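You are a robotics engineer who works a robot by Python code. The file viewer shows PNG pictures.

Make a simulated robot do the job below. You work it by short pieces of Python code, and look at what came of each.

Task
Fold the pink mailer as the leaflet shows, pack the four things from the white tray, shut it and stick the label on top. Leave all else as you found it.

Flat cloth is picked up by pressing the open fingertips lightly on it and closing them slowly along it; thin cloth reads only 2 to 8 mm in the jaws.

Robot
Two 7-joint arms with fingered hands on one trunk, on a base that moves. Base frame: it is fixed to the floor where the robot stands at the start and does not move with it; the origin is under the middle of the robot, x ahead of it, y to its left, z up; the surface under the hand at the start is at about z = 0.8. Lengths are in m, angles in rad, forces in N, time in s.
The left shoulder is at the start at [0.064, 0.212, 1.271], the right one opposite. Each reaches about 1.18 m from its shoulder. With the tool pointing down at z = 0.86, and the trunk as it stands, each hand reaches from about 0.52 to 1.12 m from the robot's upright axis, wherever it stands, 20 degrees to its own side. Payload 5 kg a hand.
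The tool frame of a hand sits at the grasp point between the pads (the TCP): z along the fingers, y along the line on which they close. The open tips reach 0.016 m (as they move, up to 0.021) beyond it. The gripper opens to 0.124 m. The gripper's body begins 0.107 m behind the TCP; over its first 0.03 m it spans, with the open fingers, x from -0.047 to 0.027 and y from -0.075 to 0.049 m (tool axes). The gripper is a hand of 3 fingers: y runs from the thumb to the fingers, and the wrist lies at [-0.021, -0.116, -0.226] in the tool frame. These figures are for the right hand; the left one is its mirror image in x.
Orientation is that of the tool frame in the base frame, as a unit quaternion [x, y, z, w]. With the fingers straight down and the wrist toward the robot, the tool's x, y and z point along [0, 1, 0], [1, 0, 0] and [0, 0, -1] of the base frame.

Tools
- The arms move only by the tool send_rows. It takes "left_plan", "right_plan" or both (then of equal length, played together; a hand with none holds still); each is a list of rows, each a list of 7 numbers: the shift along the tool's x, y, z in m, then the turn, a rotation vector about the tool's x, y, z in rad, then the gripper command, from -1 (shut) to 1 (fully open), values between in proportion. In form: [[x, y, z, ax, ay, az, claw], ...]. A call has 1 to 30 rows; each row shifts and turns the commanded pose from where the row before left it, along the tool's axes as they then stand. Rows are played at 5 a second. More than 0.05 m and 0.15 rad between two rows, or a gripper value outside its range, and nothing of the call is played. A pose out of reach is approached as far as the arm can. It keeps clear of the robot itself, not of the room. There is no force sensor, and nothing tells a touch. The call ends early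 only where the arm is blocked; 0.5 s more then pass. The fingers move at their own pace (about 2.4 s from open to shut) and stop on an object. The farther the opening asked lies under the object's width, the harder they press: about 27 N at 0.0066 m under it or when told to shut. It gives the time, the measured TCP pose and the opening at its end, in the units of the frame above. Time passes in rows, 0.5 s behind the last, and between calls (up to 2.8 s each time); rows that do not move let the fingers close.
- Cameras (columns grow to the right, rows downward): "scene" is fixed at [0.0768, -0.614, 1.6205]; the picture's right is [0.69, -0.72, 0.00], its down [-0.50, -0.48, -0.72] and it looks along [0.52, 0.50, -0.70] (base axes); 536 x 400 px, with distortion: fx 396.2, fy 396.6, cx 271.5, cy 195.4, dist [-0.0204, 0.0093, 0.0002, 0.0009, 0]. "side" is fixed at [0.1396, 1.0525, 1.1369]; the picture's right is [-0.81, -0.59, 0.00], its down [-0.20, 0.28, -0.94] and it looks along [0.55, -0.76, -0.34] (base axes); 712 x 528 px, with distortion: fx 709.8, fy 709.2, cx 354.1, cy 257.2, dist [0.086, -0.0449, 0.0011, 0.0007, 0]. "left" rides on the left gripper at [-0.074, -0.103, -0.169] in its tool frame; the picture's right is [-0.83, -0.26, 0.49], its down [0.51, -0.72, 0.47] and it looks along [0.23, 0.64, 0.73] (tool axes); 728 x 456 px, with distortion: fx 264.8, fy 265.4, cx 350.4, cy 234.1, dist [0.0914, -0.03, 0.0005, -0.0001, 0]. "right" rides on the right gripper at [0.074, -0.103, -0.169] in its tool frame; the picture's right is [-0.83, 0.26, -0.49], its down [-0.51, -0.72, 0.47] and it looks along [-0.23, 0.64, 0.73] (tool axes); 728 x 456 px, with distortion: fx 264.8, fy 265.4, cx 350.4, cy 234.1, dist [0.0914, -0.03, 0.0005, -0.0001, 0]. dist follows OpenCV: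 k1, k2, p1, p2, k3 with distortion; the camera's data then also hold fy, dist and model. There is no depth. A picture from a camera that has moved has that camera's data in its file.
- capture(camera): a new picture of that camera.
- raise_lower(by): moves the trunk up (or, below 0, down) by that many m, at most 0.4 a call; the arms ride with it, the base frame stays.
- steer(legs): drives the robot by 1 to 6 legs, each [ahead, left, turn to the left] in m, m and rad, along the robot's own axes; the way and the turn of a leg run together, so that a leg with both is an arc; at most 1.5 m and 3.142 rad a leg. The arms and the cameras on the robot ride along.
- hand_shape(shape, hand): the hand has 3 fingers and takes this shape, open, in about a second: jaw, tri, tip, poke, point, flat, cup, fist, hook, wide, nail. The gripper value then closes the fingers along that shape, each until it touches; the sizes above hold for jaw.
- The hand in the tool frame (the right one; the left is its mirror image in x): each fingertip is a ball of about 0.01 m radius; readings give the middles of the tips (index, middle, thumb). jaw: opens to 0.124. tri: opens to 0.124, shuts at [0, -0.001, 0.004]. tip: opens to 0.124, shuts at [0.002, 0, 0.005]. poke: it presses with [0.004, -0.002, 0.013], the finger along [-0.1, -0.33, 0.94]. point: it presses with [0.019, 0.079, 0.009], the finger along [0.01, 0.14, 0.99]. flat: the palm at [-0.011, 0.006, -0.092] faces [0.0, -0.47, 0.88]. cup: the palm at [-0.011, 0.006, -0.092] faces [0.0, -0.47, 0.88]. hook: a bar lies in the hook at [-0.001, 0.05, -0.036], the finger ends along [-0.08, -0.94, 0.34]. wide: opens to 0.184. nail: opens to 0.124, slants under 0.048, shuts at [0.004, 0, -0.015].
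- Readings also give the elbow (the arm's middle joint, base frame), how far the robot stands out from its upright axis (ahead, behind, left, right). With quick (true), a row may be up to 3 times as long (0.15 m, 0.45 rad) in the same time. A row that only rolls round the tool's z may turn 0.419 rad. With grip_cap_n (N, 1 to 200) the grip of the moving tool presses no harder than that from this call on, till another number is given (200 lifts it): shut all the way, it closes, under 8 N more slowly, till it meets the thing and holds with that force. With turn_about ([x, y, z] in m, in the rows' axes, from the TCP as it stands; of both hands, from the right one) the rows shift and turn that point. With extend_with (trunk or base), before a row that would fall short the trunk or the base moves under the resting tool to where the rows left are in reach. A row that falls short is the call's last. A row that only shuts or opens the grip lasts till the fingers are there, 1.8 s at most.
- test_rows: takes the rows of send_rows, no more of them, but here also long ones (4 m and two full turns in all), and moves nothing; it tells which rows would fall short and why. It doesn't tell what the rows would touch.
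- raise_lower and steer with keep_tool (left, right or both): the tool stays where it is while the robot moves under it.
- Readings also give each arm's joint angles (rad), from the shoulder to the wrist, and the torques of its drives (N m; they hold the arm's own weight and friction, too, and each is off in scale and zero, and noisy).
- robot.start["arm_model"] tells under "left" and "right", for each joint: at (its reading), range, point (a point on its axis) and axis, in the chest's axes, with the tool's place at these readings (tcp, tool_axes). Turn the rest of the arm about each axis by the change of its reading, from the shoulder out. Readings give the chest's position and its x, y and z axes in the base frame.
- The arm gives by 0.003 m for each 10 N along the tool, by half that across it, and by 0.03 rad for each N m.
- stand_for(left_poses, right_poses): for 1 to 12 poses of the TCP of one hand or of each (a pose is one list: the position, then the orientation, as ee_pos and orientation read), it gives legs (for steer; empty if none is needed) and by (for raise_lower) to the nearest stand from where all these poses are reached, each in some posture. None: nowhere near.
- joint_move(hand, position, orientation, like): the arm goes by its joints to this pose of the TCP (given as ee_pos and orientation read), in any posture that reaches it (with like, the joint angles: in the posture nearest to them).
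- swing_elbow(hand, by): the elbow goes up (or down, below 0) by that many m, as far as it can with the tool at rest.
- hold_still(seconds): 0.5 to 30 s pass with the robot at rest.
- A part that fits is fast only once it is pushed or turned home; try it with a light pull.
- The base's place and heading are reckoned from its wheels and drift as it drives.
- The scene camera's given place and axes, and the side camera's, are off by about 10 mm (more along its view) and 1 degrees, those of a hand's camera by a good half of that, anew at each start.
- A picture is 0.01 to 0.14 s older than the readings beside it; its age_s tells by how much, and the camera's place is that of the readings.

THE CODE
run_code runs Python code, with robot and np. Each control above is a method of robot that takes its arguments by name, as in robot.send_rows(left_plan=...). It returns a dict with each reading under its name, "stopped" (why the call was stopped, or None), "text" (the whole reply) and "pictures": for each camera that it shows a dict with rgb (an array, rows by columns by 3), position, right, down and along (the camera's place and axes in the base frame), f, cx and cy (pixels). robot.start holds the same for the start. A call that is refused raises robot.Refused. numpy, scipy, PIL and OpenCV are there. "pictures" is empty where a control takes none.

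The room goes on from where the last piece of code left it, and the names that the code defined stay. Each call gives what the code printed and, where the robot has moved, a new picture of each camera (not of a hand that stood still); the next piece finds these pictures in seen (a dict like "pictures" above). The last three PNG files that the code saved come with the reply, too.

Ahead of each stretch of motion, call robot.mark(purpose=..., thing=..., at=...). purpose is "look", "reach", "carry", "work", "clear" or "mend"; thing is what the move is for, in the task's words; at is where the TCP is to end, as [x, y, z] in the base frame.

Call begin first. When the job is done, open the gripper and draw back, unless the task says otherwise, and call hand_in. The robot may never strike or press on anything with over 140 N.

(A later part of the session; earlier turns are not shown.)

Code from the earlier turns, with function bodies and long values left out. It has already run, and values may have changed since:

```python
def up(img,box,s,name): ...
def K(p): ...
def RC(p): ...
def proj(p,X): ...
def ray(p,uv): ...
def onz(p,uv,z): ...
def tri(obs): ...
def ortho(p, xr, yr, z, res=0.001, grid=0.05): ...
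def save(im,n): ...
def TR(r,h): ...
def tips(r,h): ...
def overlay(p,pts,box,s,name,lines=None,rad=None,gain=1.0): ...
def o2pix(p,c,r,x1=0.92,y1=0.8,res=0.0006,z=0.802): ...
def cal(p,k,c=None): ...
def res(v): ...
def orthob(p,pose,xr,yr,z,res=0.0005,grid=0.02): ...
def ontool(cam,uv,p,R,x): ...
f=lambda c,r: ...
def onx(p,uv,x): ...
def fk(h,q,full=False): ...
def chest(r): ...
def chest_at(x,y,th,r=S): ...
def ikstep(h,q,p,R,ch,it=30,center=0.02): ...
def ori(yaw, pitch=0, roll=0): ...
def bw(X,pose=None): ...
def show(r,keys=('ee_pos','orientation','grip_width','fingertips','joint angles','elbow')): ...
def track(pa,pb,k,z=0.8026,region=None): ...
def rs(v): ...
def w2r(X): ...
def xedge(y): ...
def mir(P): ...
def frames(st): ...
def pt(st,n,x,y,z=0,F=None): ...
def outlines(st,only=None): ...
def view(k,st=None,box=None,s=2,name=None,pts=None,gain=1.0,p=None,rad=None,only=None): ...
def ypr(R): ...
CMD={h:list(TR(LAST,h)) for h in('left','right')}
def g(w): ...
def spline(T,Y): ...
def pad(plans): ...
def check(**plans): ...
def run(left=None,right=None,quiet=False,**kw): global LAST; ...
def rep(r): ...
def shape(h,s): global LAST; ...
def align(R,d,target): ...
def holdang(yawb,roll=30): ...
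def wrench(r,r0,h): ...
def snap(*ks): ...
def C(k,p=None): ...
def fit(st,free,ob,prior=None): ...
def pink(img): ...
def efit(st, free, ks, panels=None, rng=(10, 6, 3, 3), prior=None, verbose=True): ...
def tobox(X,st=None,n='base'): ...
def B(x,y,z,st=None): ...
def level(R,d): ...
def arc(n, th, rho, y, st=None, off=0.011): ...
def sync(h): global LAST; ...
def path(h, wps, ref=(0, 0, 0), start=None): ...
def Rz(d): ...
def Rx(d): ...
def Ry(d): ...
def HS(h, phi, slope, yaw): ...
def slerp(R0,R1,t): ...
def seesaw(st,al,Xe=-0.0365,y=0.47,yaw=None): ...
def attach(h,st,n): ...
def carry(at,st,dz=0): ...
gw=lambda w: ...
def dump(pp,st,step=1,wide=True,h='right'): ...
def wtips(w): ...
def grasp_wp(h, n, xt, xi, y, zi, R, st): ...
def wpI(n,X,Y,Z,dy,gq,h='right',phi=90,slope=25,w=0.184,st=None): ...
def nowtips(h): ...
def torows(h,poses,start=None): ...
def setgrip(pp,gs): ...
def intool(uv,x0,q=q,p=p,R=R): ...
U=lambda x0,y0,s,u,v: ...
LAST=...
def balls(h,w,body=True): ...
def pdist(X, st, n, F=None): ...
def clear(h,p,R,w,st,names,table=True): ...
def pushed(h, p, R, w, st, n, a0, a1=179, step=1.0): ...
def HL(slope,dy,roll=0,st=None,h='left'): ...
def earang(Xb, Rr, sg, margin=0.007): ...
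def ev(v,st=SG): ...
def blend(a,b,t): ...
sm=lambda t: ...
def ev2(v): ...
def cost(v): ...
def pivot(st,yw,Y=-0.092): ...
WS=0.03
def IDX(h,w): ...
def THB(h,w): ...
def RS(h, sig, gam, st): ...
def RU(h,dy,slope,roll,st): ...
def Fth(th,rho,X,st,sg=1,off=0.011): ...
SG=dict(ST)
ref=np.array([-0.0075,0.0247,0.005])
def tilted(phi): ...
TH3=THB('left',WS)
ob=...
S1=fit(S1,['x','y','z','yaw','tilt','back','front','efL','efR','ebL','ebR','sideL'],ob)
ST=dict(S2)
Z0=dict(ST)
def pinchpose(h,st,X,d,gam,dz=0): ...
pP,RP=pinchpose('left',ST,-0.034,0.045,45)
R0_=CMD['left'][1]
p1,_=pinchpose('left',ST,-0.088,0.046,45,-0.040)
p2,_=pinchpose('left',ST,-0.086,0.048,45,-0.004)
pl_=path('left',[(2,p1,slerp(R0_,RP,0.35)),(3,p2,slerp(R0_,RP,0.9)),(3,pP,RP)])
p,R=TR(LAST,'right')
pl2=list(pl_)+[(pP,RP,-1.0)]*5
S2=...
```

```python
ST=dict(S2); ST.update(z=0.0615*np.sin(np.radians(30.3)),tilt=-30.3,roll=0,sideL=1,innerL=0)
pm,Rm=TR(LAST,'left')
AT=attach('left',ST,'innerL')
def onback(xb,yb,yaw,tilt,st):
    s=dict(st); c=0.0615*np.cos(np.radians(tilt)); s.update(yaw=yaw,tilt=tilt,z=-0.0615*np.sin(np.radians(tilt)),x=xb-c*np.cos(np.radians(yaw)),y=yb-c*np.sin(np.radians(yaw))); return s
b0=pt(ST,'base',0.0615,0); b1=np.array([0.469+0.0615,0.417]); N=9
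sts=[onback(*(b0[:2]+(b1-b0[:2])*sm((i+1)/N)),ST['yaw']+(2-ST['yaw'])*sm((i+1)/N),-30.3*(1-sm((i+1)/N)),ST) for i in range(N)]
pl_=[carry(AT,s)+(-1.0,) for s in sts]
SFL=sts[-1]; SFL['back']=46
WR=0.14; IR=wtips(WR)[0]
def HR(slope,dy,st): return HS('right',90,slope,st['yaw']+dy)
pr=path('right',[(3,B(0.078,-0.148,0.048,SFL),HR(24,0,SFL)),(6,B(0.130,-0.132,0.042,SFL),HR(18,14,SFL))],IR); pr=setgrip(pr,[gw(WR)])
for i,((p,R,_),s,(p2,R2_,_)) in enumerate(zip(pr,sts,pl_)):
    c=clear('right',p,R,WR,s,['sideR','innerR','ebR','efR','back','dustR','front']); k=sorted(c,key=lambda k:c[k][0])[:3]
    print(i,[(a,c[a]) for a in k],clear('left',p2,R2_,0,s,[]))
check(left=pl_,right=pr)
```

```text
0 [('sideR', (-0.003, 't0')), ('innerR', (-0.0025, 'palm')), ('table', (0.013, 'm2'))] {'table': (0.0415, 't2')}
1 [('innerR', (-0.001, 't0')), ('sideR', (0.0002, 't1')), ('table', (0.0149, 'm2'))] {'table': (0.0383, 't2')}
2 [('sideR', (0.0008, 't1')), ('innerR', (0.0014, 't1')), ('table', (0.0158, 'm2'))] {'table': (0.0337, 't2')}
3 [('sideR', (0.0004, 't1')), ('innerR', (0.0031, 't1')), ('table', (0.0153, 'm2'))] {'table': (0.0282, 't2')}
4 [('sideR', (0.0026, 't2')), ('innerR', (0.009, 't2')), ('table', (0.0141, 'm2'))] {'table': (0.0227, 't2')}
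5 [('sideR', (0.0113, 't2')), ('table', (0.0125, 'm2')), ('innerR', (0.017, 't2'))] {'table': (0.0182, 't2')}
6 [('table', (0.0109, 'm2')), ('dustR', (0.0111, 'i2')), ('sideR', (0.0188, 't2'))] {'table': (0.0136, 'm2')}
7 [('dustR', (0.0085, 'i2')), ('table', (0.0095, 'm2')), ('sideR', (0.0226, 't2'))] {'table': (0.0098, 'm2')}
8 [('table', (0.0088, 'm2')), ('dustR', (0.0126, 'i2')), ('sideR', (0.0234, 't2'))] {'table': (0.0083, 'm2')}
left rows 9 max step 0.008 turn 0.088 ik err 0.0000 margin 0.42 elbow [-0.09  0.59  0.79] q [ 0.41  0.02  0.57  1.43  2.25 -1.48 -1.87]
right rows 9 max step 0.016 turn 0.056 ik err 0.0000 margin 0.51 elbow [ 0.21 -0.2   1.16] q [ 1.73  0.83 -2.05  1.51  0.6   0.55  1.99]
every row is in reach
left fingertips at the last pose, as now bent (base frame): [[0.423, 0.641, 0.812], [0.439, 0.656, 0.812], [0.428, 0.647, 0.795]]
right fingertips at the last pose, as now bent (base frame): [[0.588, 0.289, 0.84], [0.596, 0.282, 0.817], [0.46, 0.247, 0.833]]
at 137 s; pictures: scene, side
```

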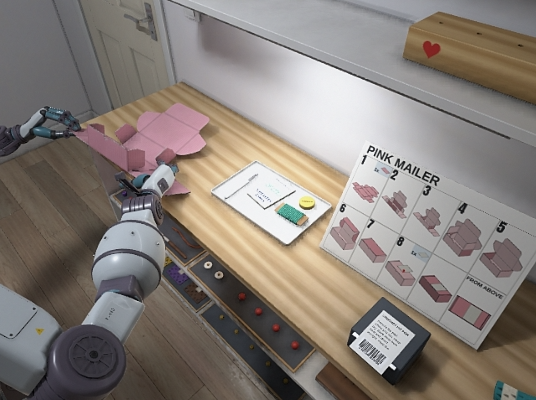

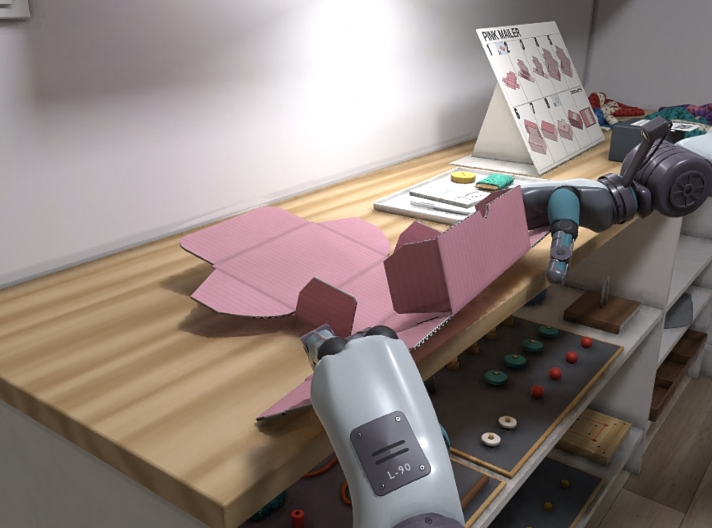

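```python
print(np.round(tobox(CMD['right'][0]+CMD['right'][1]@IR,SFL),3))
pr=path('right',[(4,B(0.068,-0.135,0.046,SFL),HR(24,-2,SFL)),(3,B(0.088,-0.146,0.046,SFL),HR(22,5,SFL)),(5,B(0.130,-0.126,0.042,SFL),HR(18,14,SFL))],IR); pr=setgrip(pr,[gw(WR)])
for i,(p,R,_) in enumerate(pr):
    s=sts[min(i,N-1)]; c=clear('right',p,R,WR,s,['sideR','innerR','ebR','efR','back','dustR','front']); k=sorted(c,key=lambda k:c[k][0])[:3]
    print(i,[(a,c[a]) for a in k])
robot.mark(purpose='mend',thing='pink mailer: back wall',at=[float(v) for v in pr[-1][0]])
r=run(left=pl_,right=pr)
snap()
S2=efit(SFL,['x','y','z','yaw','tilt','roll','back','lid','sideL','innerL'],['side','right','scene','left'],verbose=False); print({k:round(float(v),4) for k,v in S2.items()})
print(np.round(tobox(nowtips('right'),S2),3),np.round(tobox(nowtips('left'),S2,'innerL'),4))
view('side',S2,box=(160,100,620,480),s=3,name='v_s.png'); view('right',S2,s=2,name='v_r.png');
```

```text
[ 0.073 -0.116  0.043]
0 [('innerR', (-0.0044, 'palm')), ('sideR', (-0.0031, 't0')), ('ebR', (0.009, 'i2'))]
1 [('sideR', (-0.0009, 't0')), ('innerR', (0.0014, 'palm')), ('table', (0.0129, 'm2'))]
2 [('sideR', (0.0032, 't0')), ('innerR', (0.0056, 't0')), ('table', (0.0136, 'm2'))]
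3 [('sideR', (0.0089, 't1')), ('innerR', (0.0116, 't1')), ('table', (0.0138, 'm2'))]
4 [('sideR', (0.0133, 't1')), ('table', (0.0137, 'm2')), ('innerR', (0.0167, 't1'))]
5 [('table', (0.0136, 'm2')), ('sideR', (0.0166, 't2')), ('innerR', (0.0207, 't1'))]
6 [('table', (0.0135, 'm2')), ('sideR', (0.0204, 't2')), ('innerR', (0.0251, 't2'))]
7 [('table', (0.0129, 'm2')), ('sideR', (0.0251, 't2')), ('dustR', (0.026, 'i2'))]
8 [('table', (0.0119, 'm2')), ('dustR', (0.0166, 'i2')), ('ebR', (0.0256, 'i2'))]
9 [('dustR', (0.0105, 'i2')), ('table', (0.0106, 'm2')), ('ebR', (0.0216, 'i2'))]
10 [('table', (0.0094, 'm2')), ('dustR', (0.0095, 'i2')), ('back', (0.0198, 'i2'))]
11 [('table', (0.0088, 'm2')), ('dustR', (0.011, 'i2')), ('back', (0.0202, 'i2'))]
t 139.6 chest [-0.1336, 0.3467, 1.2786]
left wide pos [0.4246 0.6497 0.8034] ypr [-42.7  89.    2.5] dev mm [ 1.1  1.6 -0.7] deg [-0.16 -0.12 -0.01] w 0.0
   tips [[-0.0067, 0.0075, 0.0037], [0.0164, 0.0067, 0.006], [0.0003, -0.0094, 0.0038]] world [[0.4227, 0.642, 0.8105], [0.44, 0.6574, 0.8107], [0.4278, 0.6477, 0.794]]
   q [0.356, 0.136, 0.414, 1.422, 2.416, -1.375, -1.97] tau [15.08, 17.92, 2.68, 14.54, 1.52, -0.32, 0.15] elbow [-0.1145, 0.6416, 0.7965]
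right wide pos [0.527  0.2686 0.8339] ypr [16.5  0.8 72. ] dev mm [-1.1 -0.9 -0.1] deg [ 0.09 -0.22 -0.19] w 0.1378
   tips [[0.008, 0.0791, 0.0004], [-0.0157, 0.0804, 0.0], [0.0, -0.0796, -0.0027]] world [[0.6023, 0.2929, 0.8417], [0.6057, 0.2859, 0.8193], [0.4511, 0.2444, 0.8344]]
   q [1.754, 0.817, -2.086, 1.52, 0.665, 0.552, 1.934] tau [36.4, 0.77, 11.51, 2.13, 0.71, 1.99, -0.57] elbow [0.2181, -0.1952, 1.1717]
{'x': 0.4673, 'y': 0.4175, 'yaw': 1.4003, 'front': 74.5266, 'back': 42.9852, 'ebR': 82.1423, 'lid': -0.7043, 'efR': 85.5936, 'efL': 83.9752, 'ebL': 81.6868, 'tilt': -1.0599, 'z': 0.0022, 'roll': -0.0138, 'sideL': 0.5282, 'innerL': -1.4864, 'sideR': -0.4315}
[[ 0.132 -0.127  0.04 ]
 [ 0.135 -0.134  0.018]
 [-0.02  -0.172  0.031]] [[-0.0389  0.2244  0.0078]
 [-0.0226  0.239   0.0083]
 [-0.0335  0.2306 -0.009 ]]
at 140 s; pictures: scene, right, left, side, v_s.png, v_r.png
```

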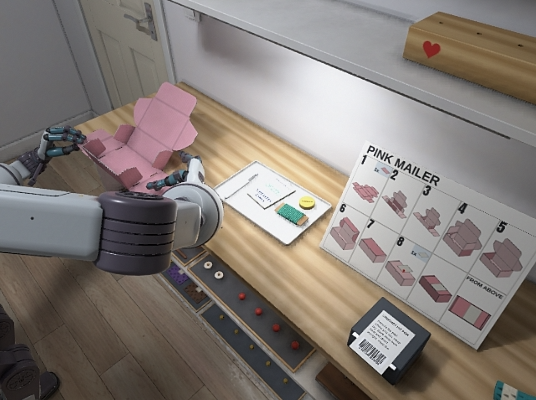

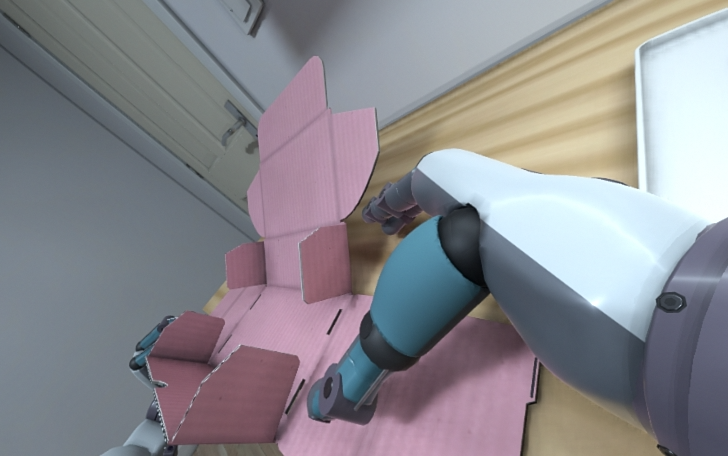

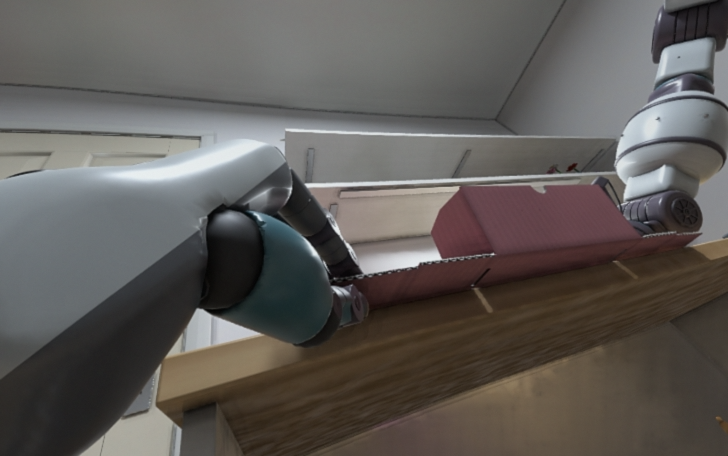

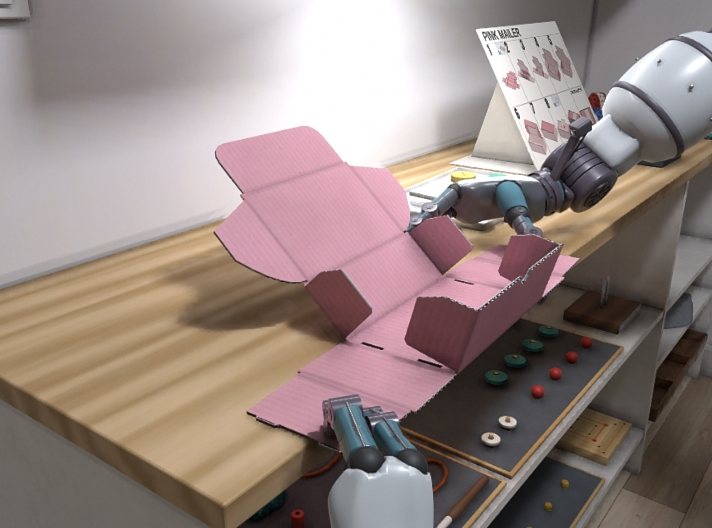

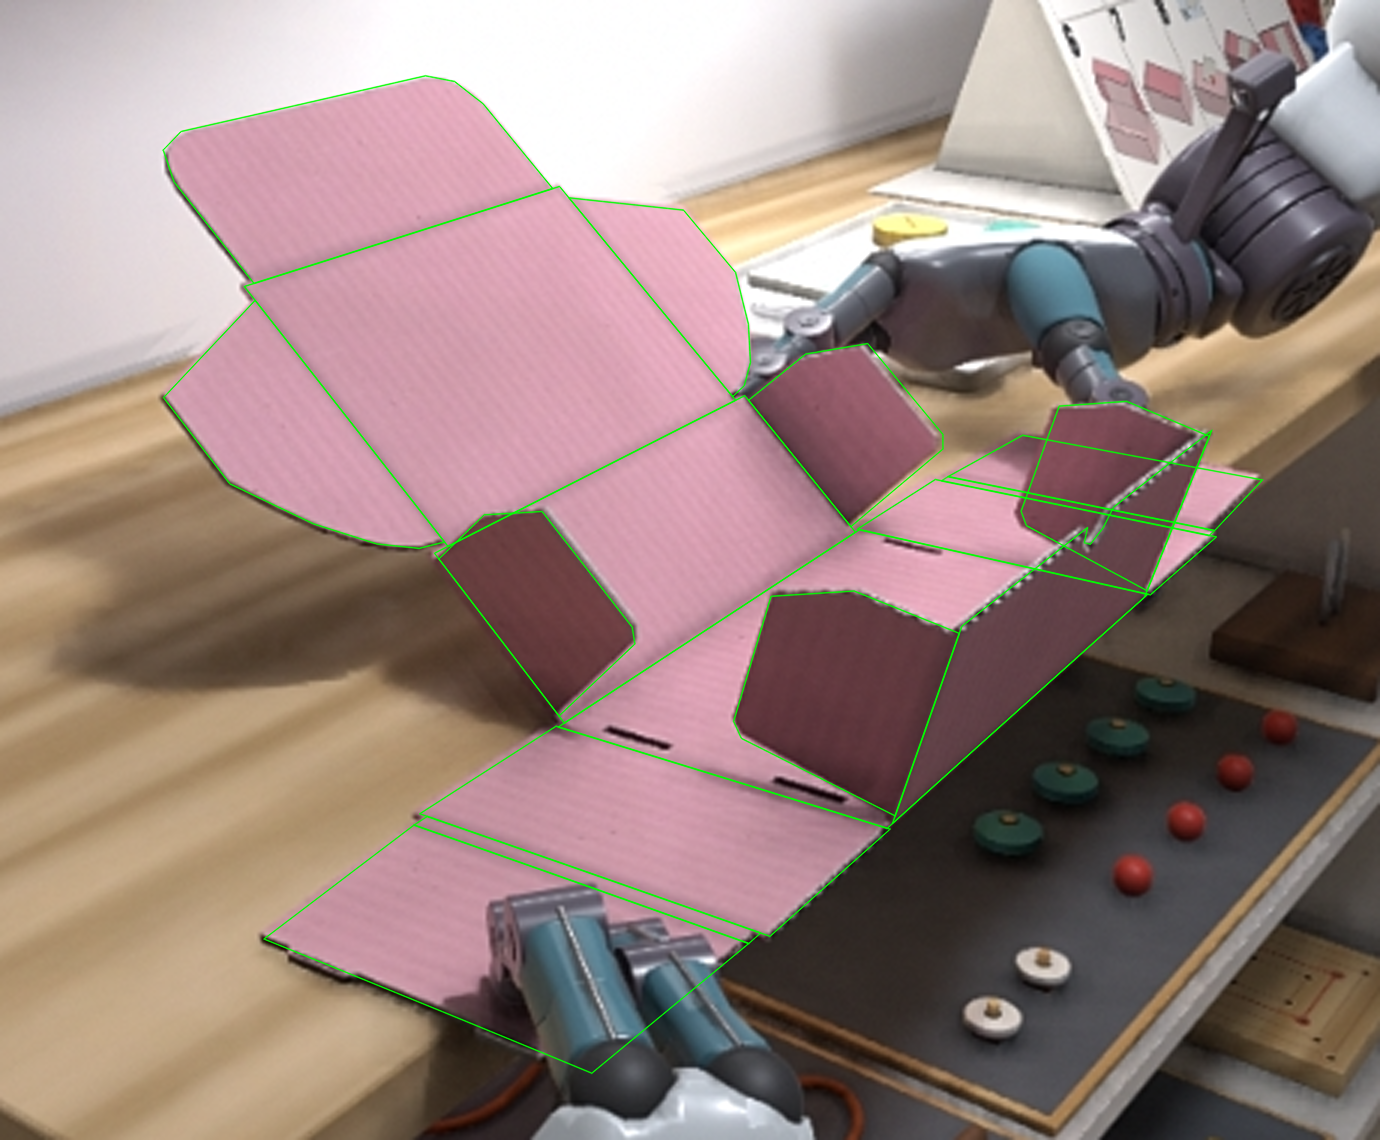

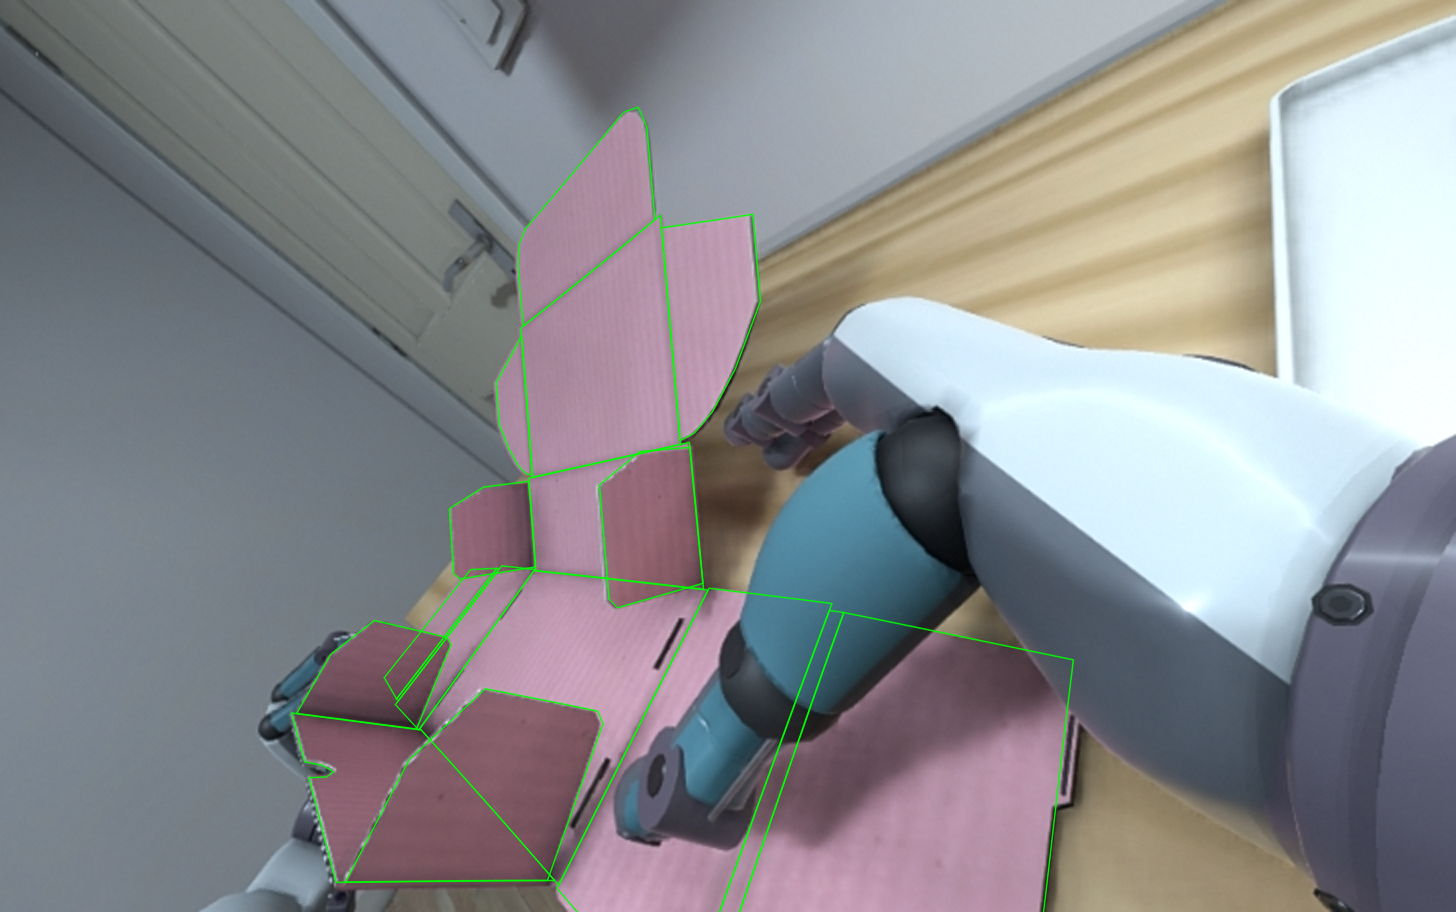

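```python
ST=dict(S2); ST.update(roll=0,tilt=0,z=0,sideL=0,innerL=0,sideR=0); SFL=dict(ST)
pr=path('right',[(2,B(0.130,-0.092,0.040,SFL),HR(17,14,SFL)),(3,B(0.098,-0.088,0.043,SFL),HR(16,14,SFL)),(2,B(0.084,-0.088,0.044,SFL),HR(16,13,SFL))],IR)
a=43
for i,(p,R,_) in enumerate(pr):
    s=dict(SFL); P,Rr,Nn=balls('right',WR,False); X=p+P@R.T
    for a in np.arange(a,95,0.5):
        s['back']=a; d=np.min([pdist(X,s,n)[0] for n in('back','lid','dustR')],0)-Rr
        if d.min()>0: break
    c=clear('right',p,R,WR,s,['sideR','ebR','efR','back','lid','dustR','front']); k=sorted(c,key=lambda k:c[k][0])[:4]
    print(i,a,np.round(tobox(p+R@wtips(WR)[2],s),3),[(a_,c[a_]) for a_ in k])
robot.mark(purpose='work',thing='pink mailer: back wall',at=[float(v) for v in pr[-1][0]])
r=run(right=pr)
snap()
S2=dict(SFL); S2['back']=72
S2=efit(S2,['x','y','z','yaw','tilt','roll','back','lid'],['side','right','scene','left'],verbose=False); print({k:round(float(v),4) for k,v in S2.items()})
print(np.round(tobox(nowtips('right'),S2),3),np.round(tobox(nowtips('left'),S2,'innerL'),4))
view('right',S2,s=2,name='v_r.png');
```

```text
0 43.0 [-0.021 -0.151  0.032] [('dustR', (0.0041, 'i1')), ('table', (0.0076, 'm2')), ('back', (0.0094, 'i2')), ('ebR', (0.0103, 'i2'))]
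1 43.0 [-0.024 -0.135  0.031] [('dustR', (0.0003, 'i1')), ('lid', (0.006, 'i2')), ('back', (0.0063, 'i2')), ('table', (0.0067, 'm2'))]
2 46.0 [-0.031 -0.132  0.032] [('dustR', (0.0004, 'i1')), ('back', (0.0029, 'i2')), ('ebR', (0.0034, 'i2')), ('lid', (0.0038, 'i2'))]
3 52.5 [-0.044 -0.131  0.033] [('ebR', (0.0001, 'i2')), ('back', (0.0001, 'i2')), ('dustR', (0.0029, 'i1')), ('lid', (0.0037, 'i2'))]
4 62.0 [-0.056 -0.13   0.034] [('ebR', (0.0004, 'i2')), ('back', (0.0004, 'i2')), ('dustR', (0.0083, 'i1')), ('lid', (0.0084, 'i2'))]
5 70.0 [-0.065 -0.129  0.035] [('ebR', (0.0002, 'i2')), ('back', (0.0002, 'i2')), ('table', (0.0101, 'm2')), ('lid', (0.0119, 'i2'))]
6 76.0 [-0.07  -0.128  0.035] [('ebR', (0.0004, 'i2')), ('back', (0.0004, 'i2')), ('table', (0.0105, 'm2')), ('efR', (0.0135, 't2'))]
t 141.5 chest [-0.1335, 0.3468, 1.2786]
left wide pos [0.4243 0.6499 0.8035] ypr [-42.9  89.    2.5] dev mm [ 0.8  1.8 -0.6] deg [-0.09 -0.08 -0.19] w 0.0
   tips [[-0.0067, 0.0075, 0.0037], [0.0164, 0.0067, 0.006], [0.0003, -0.0094, 0.0038]] world [[0.4223, 0.6422, 0.8106], [0.4397, 0.6575, 0.8108], [0.4274, 0.6479, 0.7941]]
   q [0.358, 0.138, 0.414, 1.422, 2.417, -1.377, -1.967] tau [14.95, 18.05, 3.37, 15.15, 1.61, -0.18, 0.07] elbow [-0.1156, 0.6368, 0.7961]
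right wide pos [0.4771 0.3097 0.8348] ypr [15.1  0.7 73.7] dev mm [-0.3 -0.3 -1.1] deg [-0.24 -0.28 -0.04] w 0.1441
   tips [[0.008, 0.0754, -0.0008], [-0.0157, 0.0804, 0.0], [0.0, -0.0796, -0.0027]] world [[0.5498, 0.3298, 0.843], [0.5561, 0.3254, 0.82], [0.4006, 0.2874, 0.8353]]
   q [1.628, 0.869, -1.941, 1.681, 0.745, 0.415, 1.777] tau [34.2, 2.31, 11.91, 5.38, 0.14, 2.53, -0.72] elbow [0.1879, -0.2078, 1.1366]
{'x': 0.4518, 'y': 0.4147, 'yaw': -2.8754, 'front': 74.5266, 'back': 58.1546, 'ebR': 82.1423, 'lid': -1.5199, 'efR': 85.5936, 'efL': 83.9752, 'ebL': 81.6868, 'tilt': -0.4922, 'z': 0.0011, 'roll': -0.2786, 'sideL': 0.0, 'innerL': 0.0, 'sideR': 0.0}
[[ 0.103 -0.08   0.042]
 [ 0.108 -0.084  0.019]
 [-0.045 -0.129  0.034]] [[-0.0402  0.2245  0.0104]
 [-0.025   0.2403  0.0106]
 [-0.0354  0.2308 -0.0066]]
at 141 s; pictures: scene, right, side, v_r.png
```

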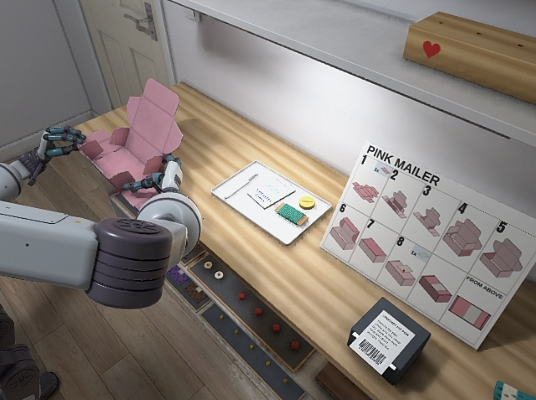

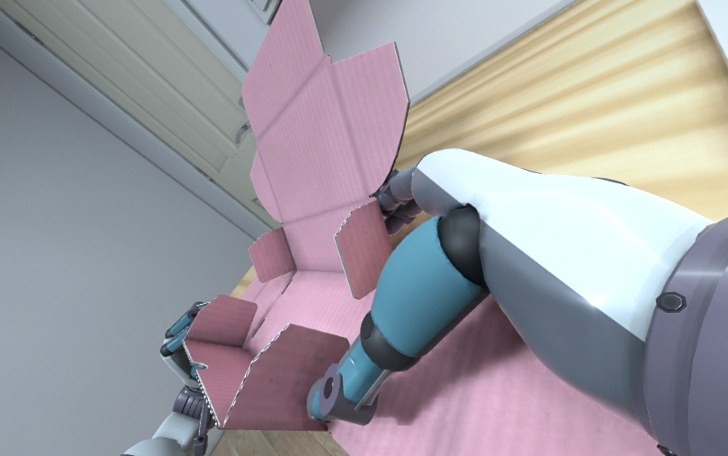

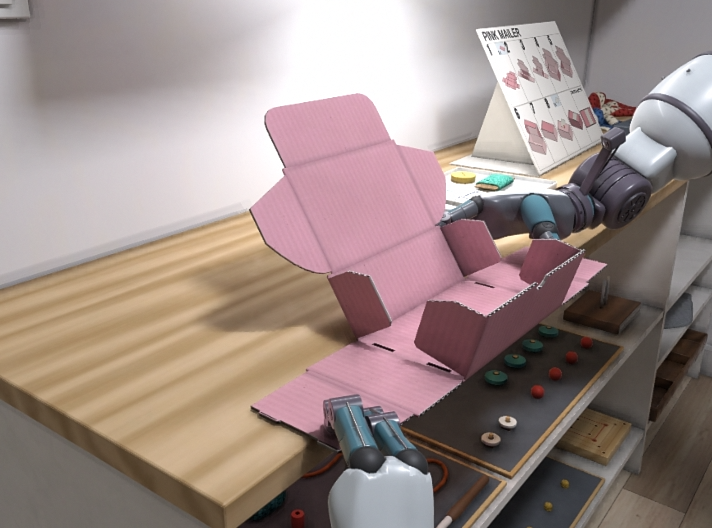

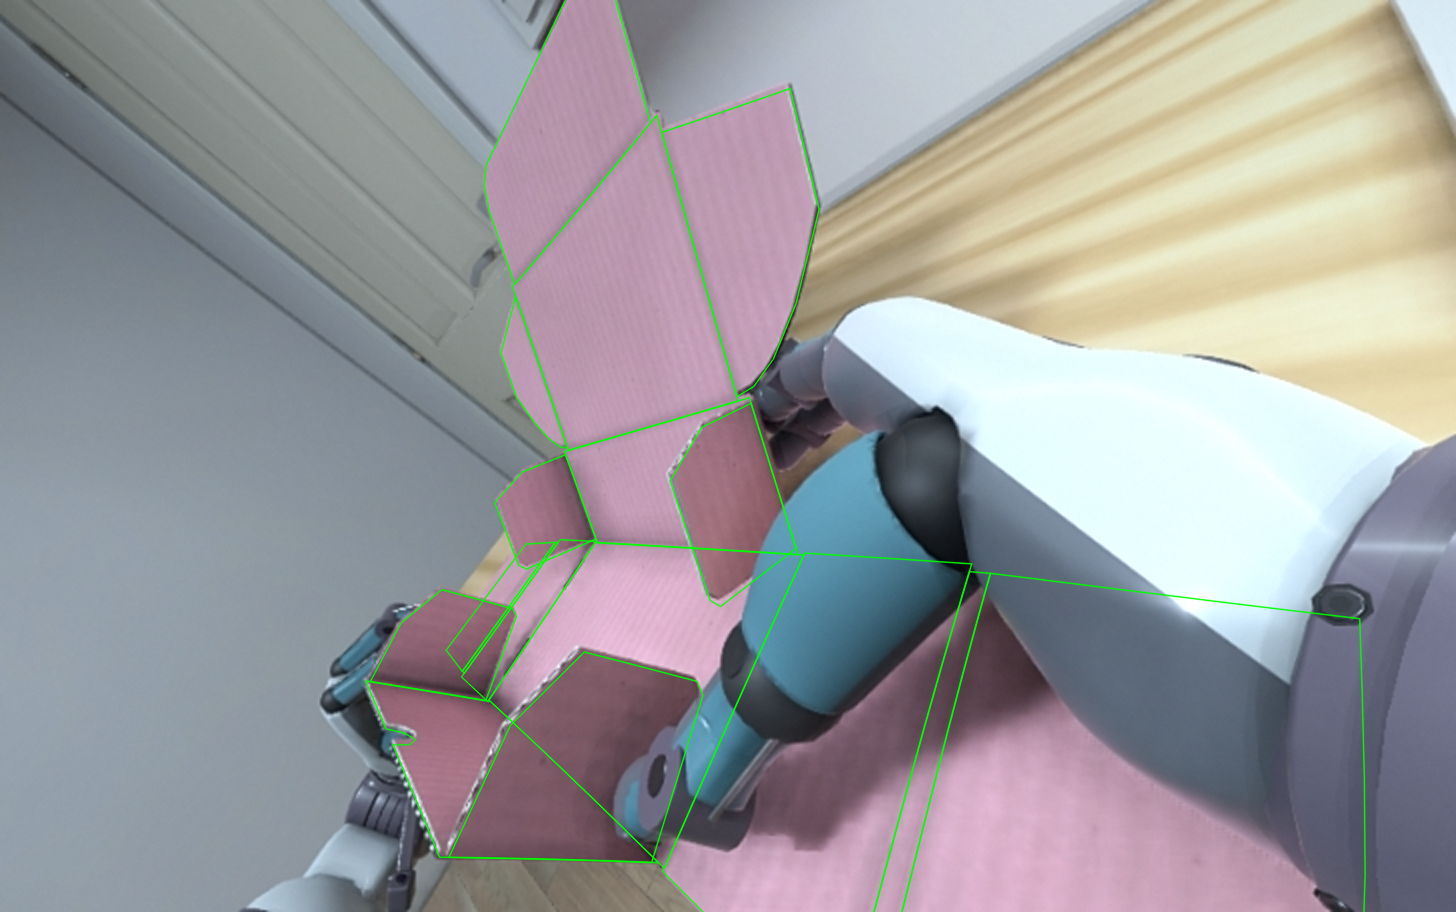

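```python
ST=dict(S2); ST.update(roll=0,tilt=0,z=0); SN=dict(ST)
def pivotat(st,yw,X,Y):
    G=B(X,Y,0,st); s=dict(st); s['yaw']=yw; d=G-B(X,Y,0,s); s['x']+=d[0]; s['y']+=d[1]; return s
S0=pivotat(SN,1.0,-0.034,0.231); print(S0['x'],S0['y'])
def wR(n,X,Y,Z,dy,slope,w,st):
    R=HR(slope,dy,st); return (n,B(X,Y,Z,st)-R@wtips(w)[0],R)
pr=path('right',[wR(3,0.104,-0.090,0.043,13,16,0.184,SN),wR(4,0.102,-0.092,0.043,3,15,0.184,SN)])
pr=setgrip(pr,[1.0]); dump(pr,SN)
st0=pr[-1]
p2=path('right',[wR(3,0.091,-0.091,0.043,2,15,0.165,blend(SN,S0,0.3)),wR(6,0.076,-0.090,0.042,0,14,0.128,S0)],start=st0); p2=setgrip(p2,[gw(0.128)])
print([np.round(tobox(p,SN),3).tolist() for p,_,_ in [st0]+p2])
print(clear('right',st0[0],st0[1],0.184,SN,['front','efR','back','ebR','dustR','sideR','innerR']))
check(right=pr+p2)
```

```text
0.4674988449556344 0.41679232802478894
[[0.123, -0.089, 0.046], [0.125, -0.095, 0.023], [-0.072, -0.148, 0.038]]
[[0.111, -0.09, 0.044], [0.112, -0.096, 0.02], [-0.086, -0.144, 0.036]]
[[0.104, -0.09, 0.042], [0.106, -0.096, 0.019], [-0.095, -0.138, 0.035]]
[[0.104, -0.09, 0.042], [0.105, -0.096, 0.019], [-0.097, -0.13, 0.035]]
[[0.103, -0.091, 0.042], [0.104, -0.097, 0.019], [-0.099, -0.12, 0.035]]
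[[0.102, -0.092, 0.042], [0.103, -0.097, 0.019], [-0.101, -0.11, 0.035]]
[[0.102, -0.092, 0.042], [0.103, -0.098, 0.019], [-0.102, -0.105, 0.035]]
[[-0.0, -0.081, 0.029], [0.001, -0.082, 0.03], [0.003, -0.084, 0.031], [0.005, -0.086, 0.032], [0.008, -0.087, 0.032], [0.012, -0.089, 0.032], [0.016, -0.09, 0.033], [0.02, -0.091, 0.033], [0.023, -0.091, 0.033], [0.025, -0.092, 0.033]]
{'front': (0.0026, 't1'), 'efR': (0.0026, 't1'), 'back': (-0.0044, 'i2'), 'ebR': (-0.0044, 'i2'), 'dustR': (0.0077, 'i1'), 'sideR': (0.0176, 'palm'), 'innerR': (0.0184, 'palm'), 'table': (0.0095, 'm2')}
right rows 16 max step 0.013 turn 0.054 ik err 0.0000 margin 0.64 elbow [ 0.09 -0.22  1.03] q [ 1.11  0.91 -1.32  1.81  1.01  0.12  1.34]
every row is in reach
right fingertips at the last pose, as now bent (base frame): [[0.548, 0.324, 0.843], [0.552, 0.319, 0.819], [0.392, 0.318, 0.835]]
at 141 s; pictures: scene, side
```

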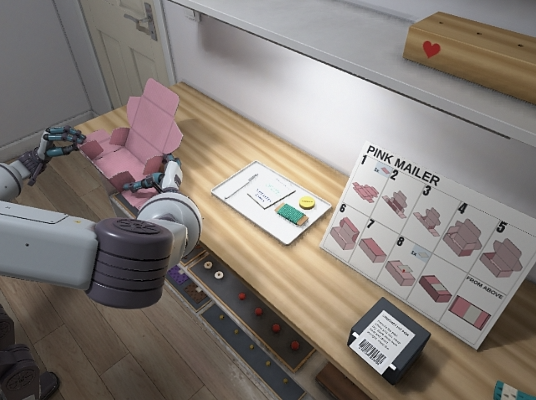

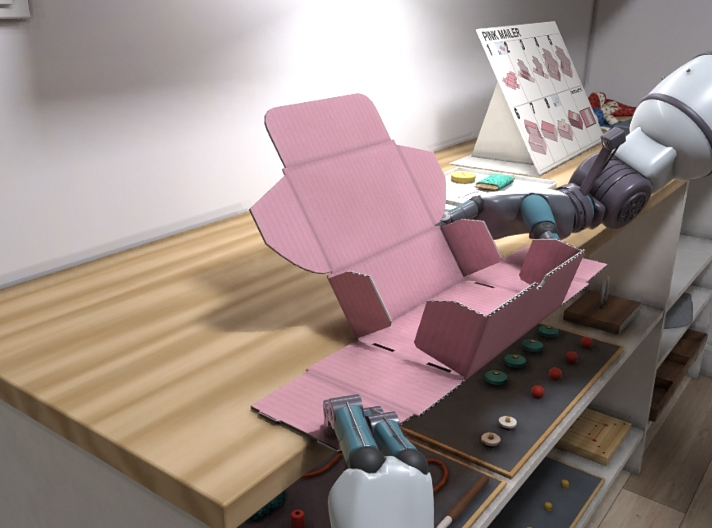

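```python
pr=path('right',[wR(3,0.107,-0.091,0.043,13,16,0.184,SN),wR(4,0.105,-0.093,0.043,2,15,0.184,SN)]); pr=setgrip(pr,[1.0])
pe,Re,_=pr[-1]; ex=B(1,0,0,SN)-B(0,0,0,SN); ey=B(0,1,0,SN)-B(0,0,0,SN)
p2=path('right',[(4,pe+0.002*ex,Re),(7,pe+0.016*ex-0.005*ey+[0,0,0.003],HR(14,3,SN))],start=pr[-1]); p2=setgrip(p2,[gw(0.134)])
robot.mark(purpose='work',thing='pink mailer: front and back walls',at=[float(v) for v in p2[-1][0]])
r=run(right=pr+p2)
snap()
S2=dict(S0); S2.update(back=80,front=90)
S2=efit(S2,['x','y','z','yaw','tilt','roll','back','lid'],['side','right','scene','left'],verbose=False); print({k:round(float(v),4) for k,v in S2.items()})
print(np.round(tobox(nowtips('right'),S2),3),np.round(tobox(nowtips('left'),S2,'innerL'),4))
view('right',S2,s=2,name='v_r.png');
```

```text
t 146.0 chest [-0.1338, 0.3468, 1.279]
left wide pos [0.4248 0.6495 0.8036] ypr [-42.8  88.9   2.4] dev mm [ 1.3  1.4 -0.5] deg [-0.12 -0.01 -0.12] w 0.0
   tips [[-0.0067, 0.0075, 0.0037], [0.0167, 0.0083, 0.0052], [0.0028, -0.0089, 0.0025]] world [[0.4229, 0.6418, 0.8107], [0.4398, 0.6578, 0.8125], [0.4287, 0.6502, 0.7948]]
   q [0.356, 0.136, 0.414, 1.422, 2.416, -1.374, -1.969] tau [14.07, 17.78, 3.88, 15.12, 1.65, -0.27, 0.09] elbow [-0.1169, 0.6357, 0.7956]
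right wide pos [0.4647 0.3294 0.8325] ypr [ 0.3  0.1 76. ] dev mm [-1.7  0.4 -1.1] deg [ 0.04 -0.04  0.05] w 0.1363
   tips [[0.0077, 0.0707, 0.0001], [-0.015, 0.0687, 0.0057], [-0.0008, -0.07, 0.0011]] world [[0.5354, 0.3316, 0.84], [0.5334, 0.3315, 0.8166], [0.3947, 0.3301, 0.8314]]
   q [1.056, 0.894, -1.272, 1.831, 1.208, 0.099, 1.117] tau [26.25, 10.92, 12.15, 9.78, -0.04, 2.4, -0.53] elbow [0.0835, -0.2161, 1.0122]
{'x': 0.4644, 'y': 0.4177, 'yaw': 0.5195, 'front': 90.0, 'back': 92.1645, 'ebR': 82.1423, 'lid': -1.7632, 'efR': 85.5936, 'efL': 83.9752, 'ebL': 81.6868, 'tilt': -1.1619, 'z': 0.0014, 'roll': 0.008, 'sideL': 0.0, 'innerL': 0.0, 'sideR': 0.0}
[[ 0.071 -0.087  0.04 ]
 [ 0.07  -0.087  0.017]
 [-0.07  -0.087  0.028]] [[-0.0395  0.2237  0.0085]
 [-0.0234  0.2396  0.0098]
 [-0.0341  0.2316 -0.0084]]
at 146 s; pictures: scene, right, side, v_r.png
```

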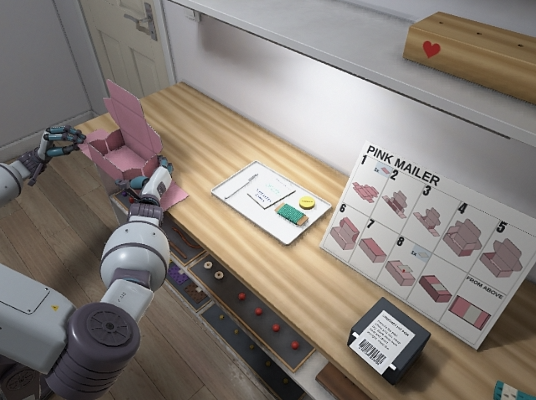

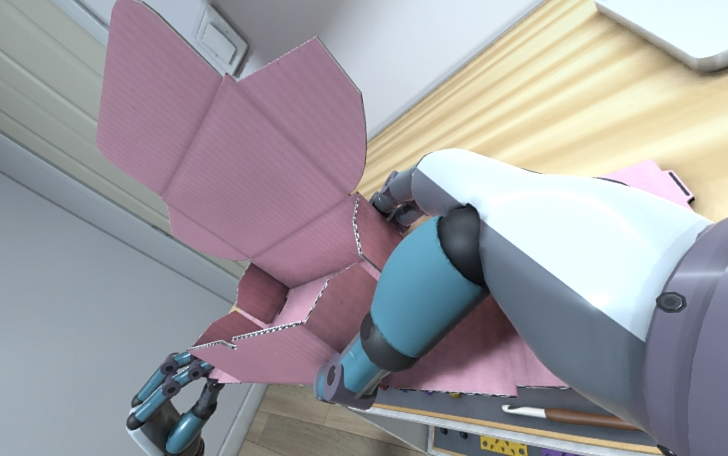

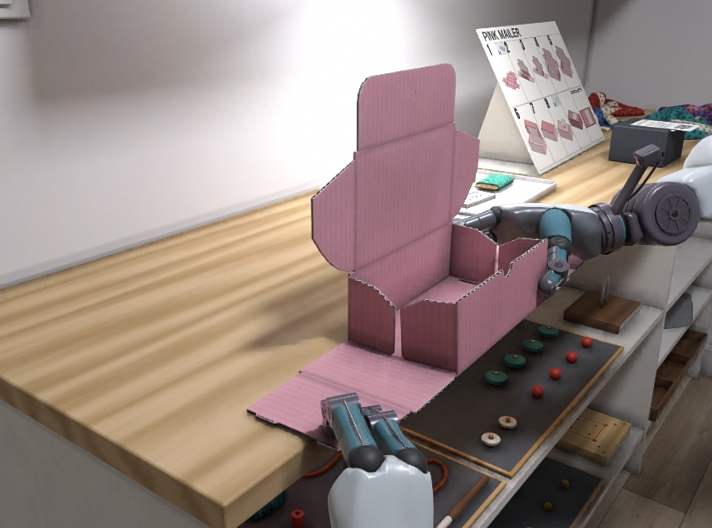

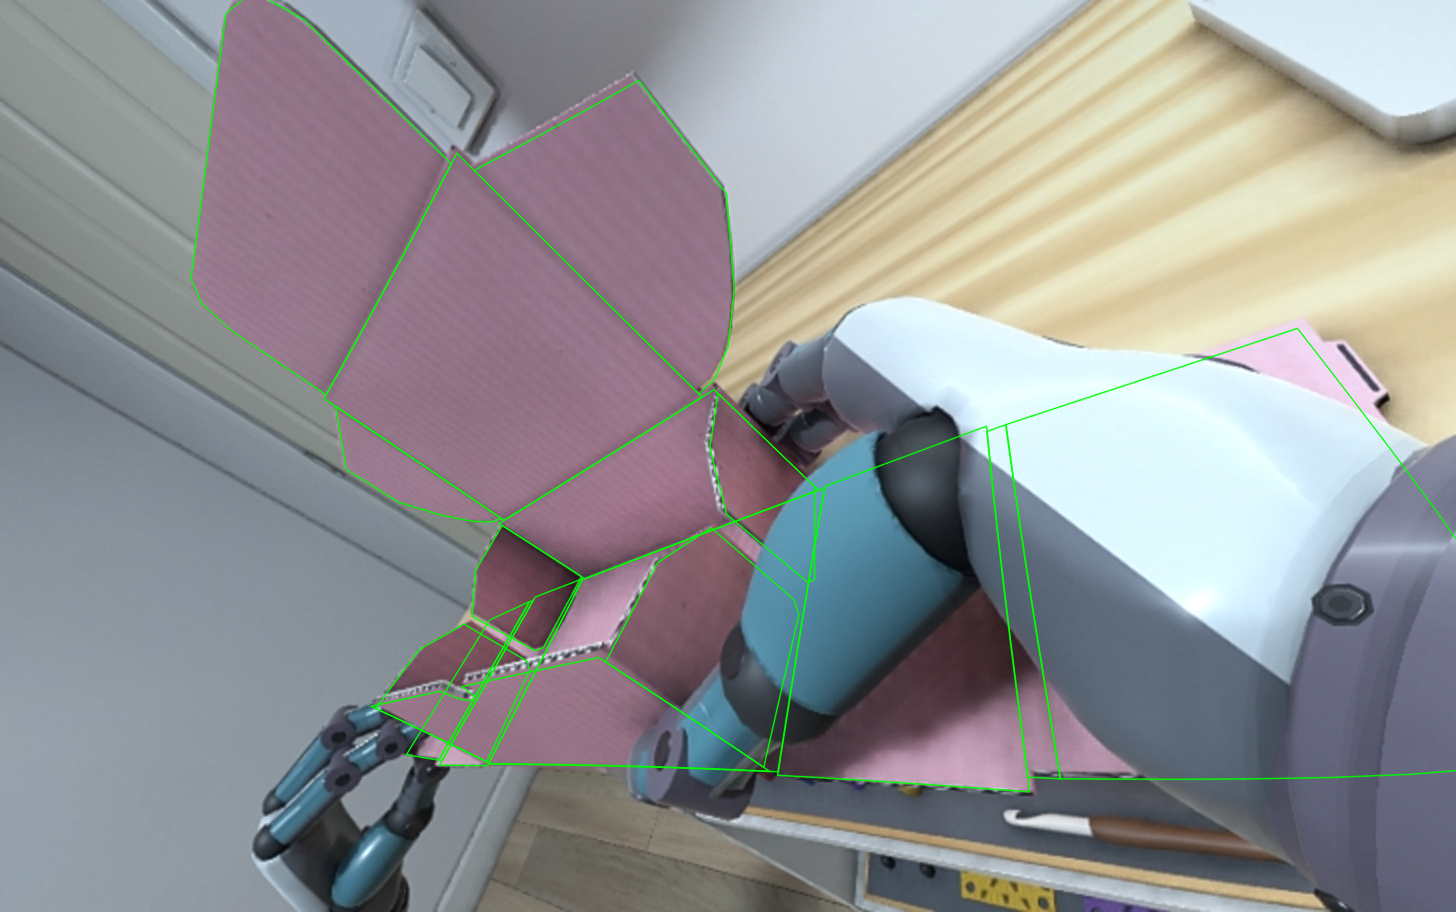

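```python
ST=dict(S2); ST.update(front=92.3)
AT=attach('left',ST,'innerL')
def sideS(a,b,st=None,h='L'):
    s=dict(st or SG); s['side'+h]=a; s['spine'+h]=b; s['inner'+h]=b; return s
SG=dict(ST); SG.update(tilt=0,z=0,roll=0)
aa=[3,9,16,23,30,37,43.5,49,52]
sts=[sideS(a,min(4,a/4),blend(ST,SG,sm((i+1)/3))) for i,a in enumerate(aa)]
pl_=[carry(AT,s)+(-1.0,) for s in sts]
for (p,R,_),s in zip(pl_,sts): print(np.round(tobox(p,SG),3),clear('left',p,R,0,s,['front','efL','dustL']))
check(left=pl_)
robot.mark(purpose='work',thing='pink mailer: left side wall',at=[float(v) for v in pl_[-1][0]])
r=run(left=pl_)
snap()
S2=dict(sts[-1]); S2.update(innerL=4)
S2=efit(S2,['x','y','z','yaw','tilt','roll','back','lid','sideL','innerL'],['side','right','scene','left'],verbose=False); print({k:round(float(v),4) for k,v in S2.items()})
print(np.round(tobox(nowtips('right'),S2),3),np.round(tobox(nowtips('left'),S2,'innerL'),4))
view('right',S2,box=(60,150,460,456),s=3,name='v_r.png'); view('side',S2,box=(200,120,620,450),s=3,name='v_s.png'); view('left',S2,s=2,name='v_l.png');
```

```text
[-0.039  0.231  0.01 ] {'front': (0.1055, 'i2'), 'efL': (0.1012, 'i2'), 'dustL': (0.1396, 'm2'), 'table': (0.0125, 't2')}
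[-0.039  0.228  0.024] {'front': (0.1021, 'i2'), 'efL': (0.098, 'i2'), 'dustL': (0.1288, 'm2'), 'table': (0.0162, 't2')}
[-0.039  0.224  0.041] {'front': (0.0962, 'i2'), 'efL': (0.0922, 'i2'), 'dustL': (0.1158, 'm2'), 'table': (0.0277, 't2')}
[-0.039  0.218  0.054] {'front': (0.09, 'i2'), 'efL': (0.0861, 'i2'), 'dustL': (0.1052, 'm2'), 'table': (0.0398, 't2')}
[-0.039  0.21   0.067] {'front': (0.0824, 'i2'), 'efL': (0.0785, 'i2'), 'dustL': (0.0951, 'm2'), 'table': (0.0521, 't2')}
[-0.039  0.201  0.079] {'front': (0.0737, 'i2'), 'efL': (0.0702, 'i2'), 'dustL': (0.0862, 'm2'), 'table': (0.064, 't2')}
[-0.039  0.192  0.089] {'front': (0.0655, 'i2'), 'efL': (0.0626, 'i2'), 'dustL': (0.0794, 'm2'), 'table': (0.0743, 't2')}
[-0.039  0.183  0.097] {'front': (0.0588, 'i2'), 'efL': (0.0563, 'i2'), 'dustL': (0.0752, 'm2'), 'table': (0.0824, 't2')}
[-0.039  0.178  0.101] {'front': (0.0552, 'i2'), 'efL': (0.0529, 'i2'), 'dustL': (0.0736, 'm2'), 'table': (0.0864, 't2')}
left rows 9 max step 0.017 turn 0.183 ik err 0.0000 margin 0.43 elbow [-0.14  0.76  0.84] q [ 0.29  0.42  0.26  2.09  1.58 -1.12 -1.69]
every row is in reach
left fingertips at the last pose, as now bent (base frame): [[0.423, 0.585, 0.899], [0.439, 0.592, 0.914], [0.428, 0.603, 0.897]]
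Traceback (most recent call last):
  File "code94", line 12, in <module>
    r=run(left=pl_)
  File "code11", line 49, in run
    assert np.linalg.norm(rows[:,:3],axis=1).max()<0.05 and np.linalg.norm(rows[:,3:6],axis=1).max()<0.15,(h,np.linalg.norm(rows[:,:3],axis=1).max(),np.linalg.norm(rows[:,3:6],axis=1).max())
           ^^^^^^^^^^^^^^^^^^^^^^^^^^^^^^^^^^^^^^^^^^^^^^^^^^^^^^^^^^^^^^^^^^^^^^^^^^^^^^^^^^^^^^^^^^^^^^
AssertionError: ('left', np.float64(0.017243899474493184), np.float64(0.18329866564426464))
at 146 s; pictures: scene, side
```

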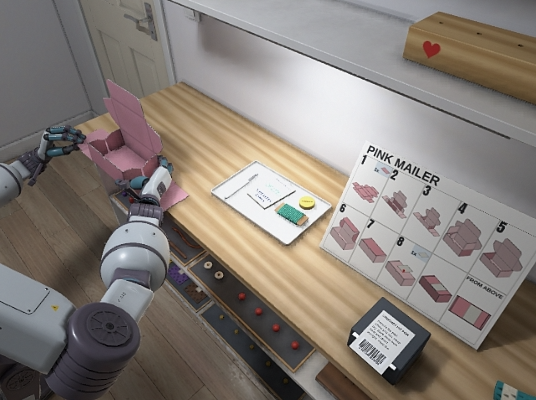

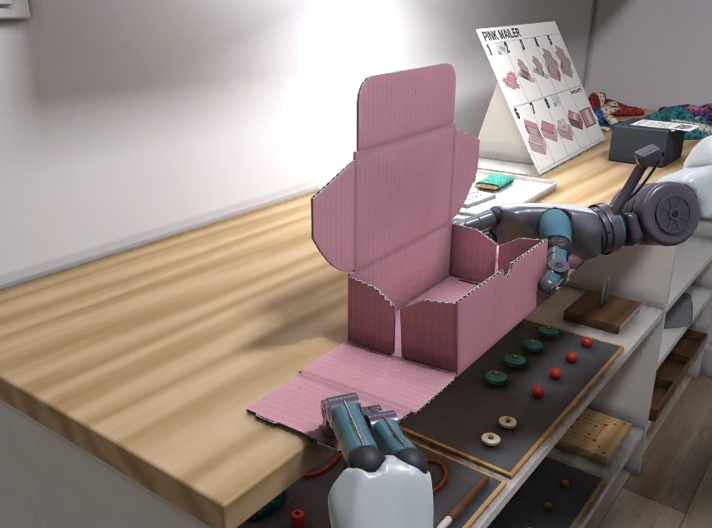

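```python
aa=[2.5,7.5,13,19,26,33,40,46,51,54]
sts=[sideS(a,min(4,a/5),blend(ST,SG,sm((i+1)/3))) for i,a in enumerate(aa)]
pl_=[carry(AT,s)+(-1.0,) for s in sts]
r=run(left=pl_)
snap()
S2=dict(sts[-1]); S2.update(innerL=4)
S2=efit(S2,['x','y','z','yaw','tilt','roll','back','lid','sideL','innerL'],['side','right','scene','left'],verbose=False); print({k:round(float(v),4) for k,v in S2.items()})
print(np.round(tobox(nowtips('right'),S2),3),np.round(tobox(nowtips('left'),S2,'innerL'),4))
view('right',S2,box=(60,150,460,456),s=3,name='v_r.png'); view('side',S2,box=(200,120,620,450),s=3,name='v_s.png'); view('left',S2,s=2,name='v_l.png');
```

```text
t 148.5 chest [-0.1332, 0.3477, 1.2796]
left wide pos [0.4235 0.5921 0.904 ] ypr [-66.7  35.2  42.2] dev mm [-0.5  0.7 -0.4] deg [ 0.09 -0.14 -0.26] w 0.0
   tips [[-0.0067, 0.0075, 0.0037], [0.0167, 0.0083, 0.0052], [0.0028, -0.0089, 0.0025]] world [[0.4214, 0.5822, 0.9005], [0.4384, 0.5879, 0.9156], [0.4275, 0.6002, 0.9006]]
   q [0.272, 0.531, 0.194, 2.107, 1.59, -1.021, -1.672] tau [13.97, 22.25, 8.44, 12.41, 1.64, 1.06, 0.11] elbow [-0.1443, 0.8064, 0.8636]
right wide pos [0.4666 0.3298 0.8328] ypr [ 0.3  0.2 76.2] dev mm [ 0.2  0.8 -0.8] deg [ 0.16 -0.05 -0.06] w 0.1359
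   tips [[0.008, 0.0817, -0.0041], [-0.0162, 0.068, 0.0051], [-0.0016, -0.0773, -0.0012]] world [[0.5483, 0.3278, 0.8416], [0.5346, 0.331, 0.8159], [0.3893, 0.3282, 0.8315]]
   q [1.052, 0.892, -1.271, 1.827, 1.208, 0.099, 1.117] tau [26.25, 9.07, 11.22, 10.06, 0.0, 2.35, -0.59] elbow [0.0835, -0.2161, 1.0122]
{'x': 0.4602, 'y': 0.4121, 'yaw': -0.0792, 'front': 92.3, 'back': 77.5336, 'ebR': 82.1423, 'lid': -2.1481, 'efR': 85.5936, 'efL': 83.9752, 'ebL': 81.6868, 'tilt': -0.7016, 'z': 0.001, 'roll': -0.9132, 'sideL': 53.8191, 'innerL': 7.5835, 'sideR': 0.0, 'spineL': 4.0}
[[ 0.087 -0.086  0.039]
 [ 0.075 -0.082  0.014]
 [-0.072 -0.085  0.029]] [[-0.0386  0.2264  0.0028]
 [-0.0228  0.2427  0.0039]
 [-0.0336  0.2333 -0.0139]]
at 149 s; pictures: scene, left, side, v_r.png, v_s.png, v_l.png
```

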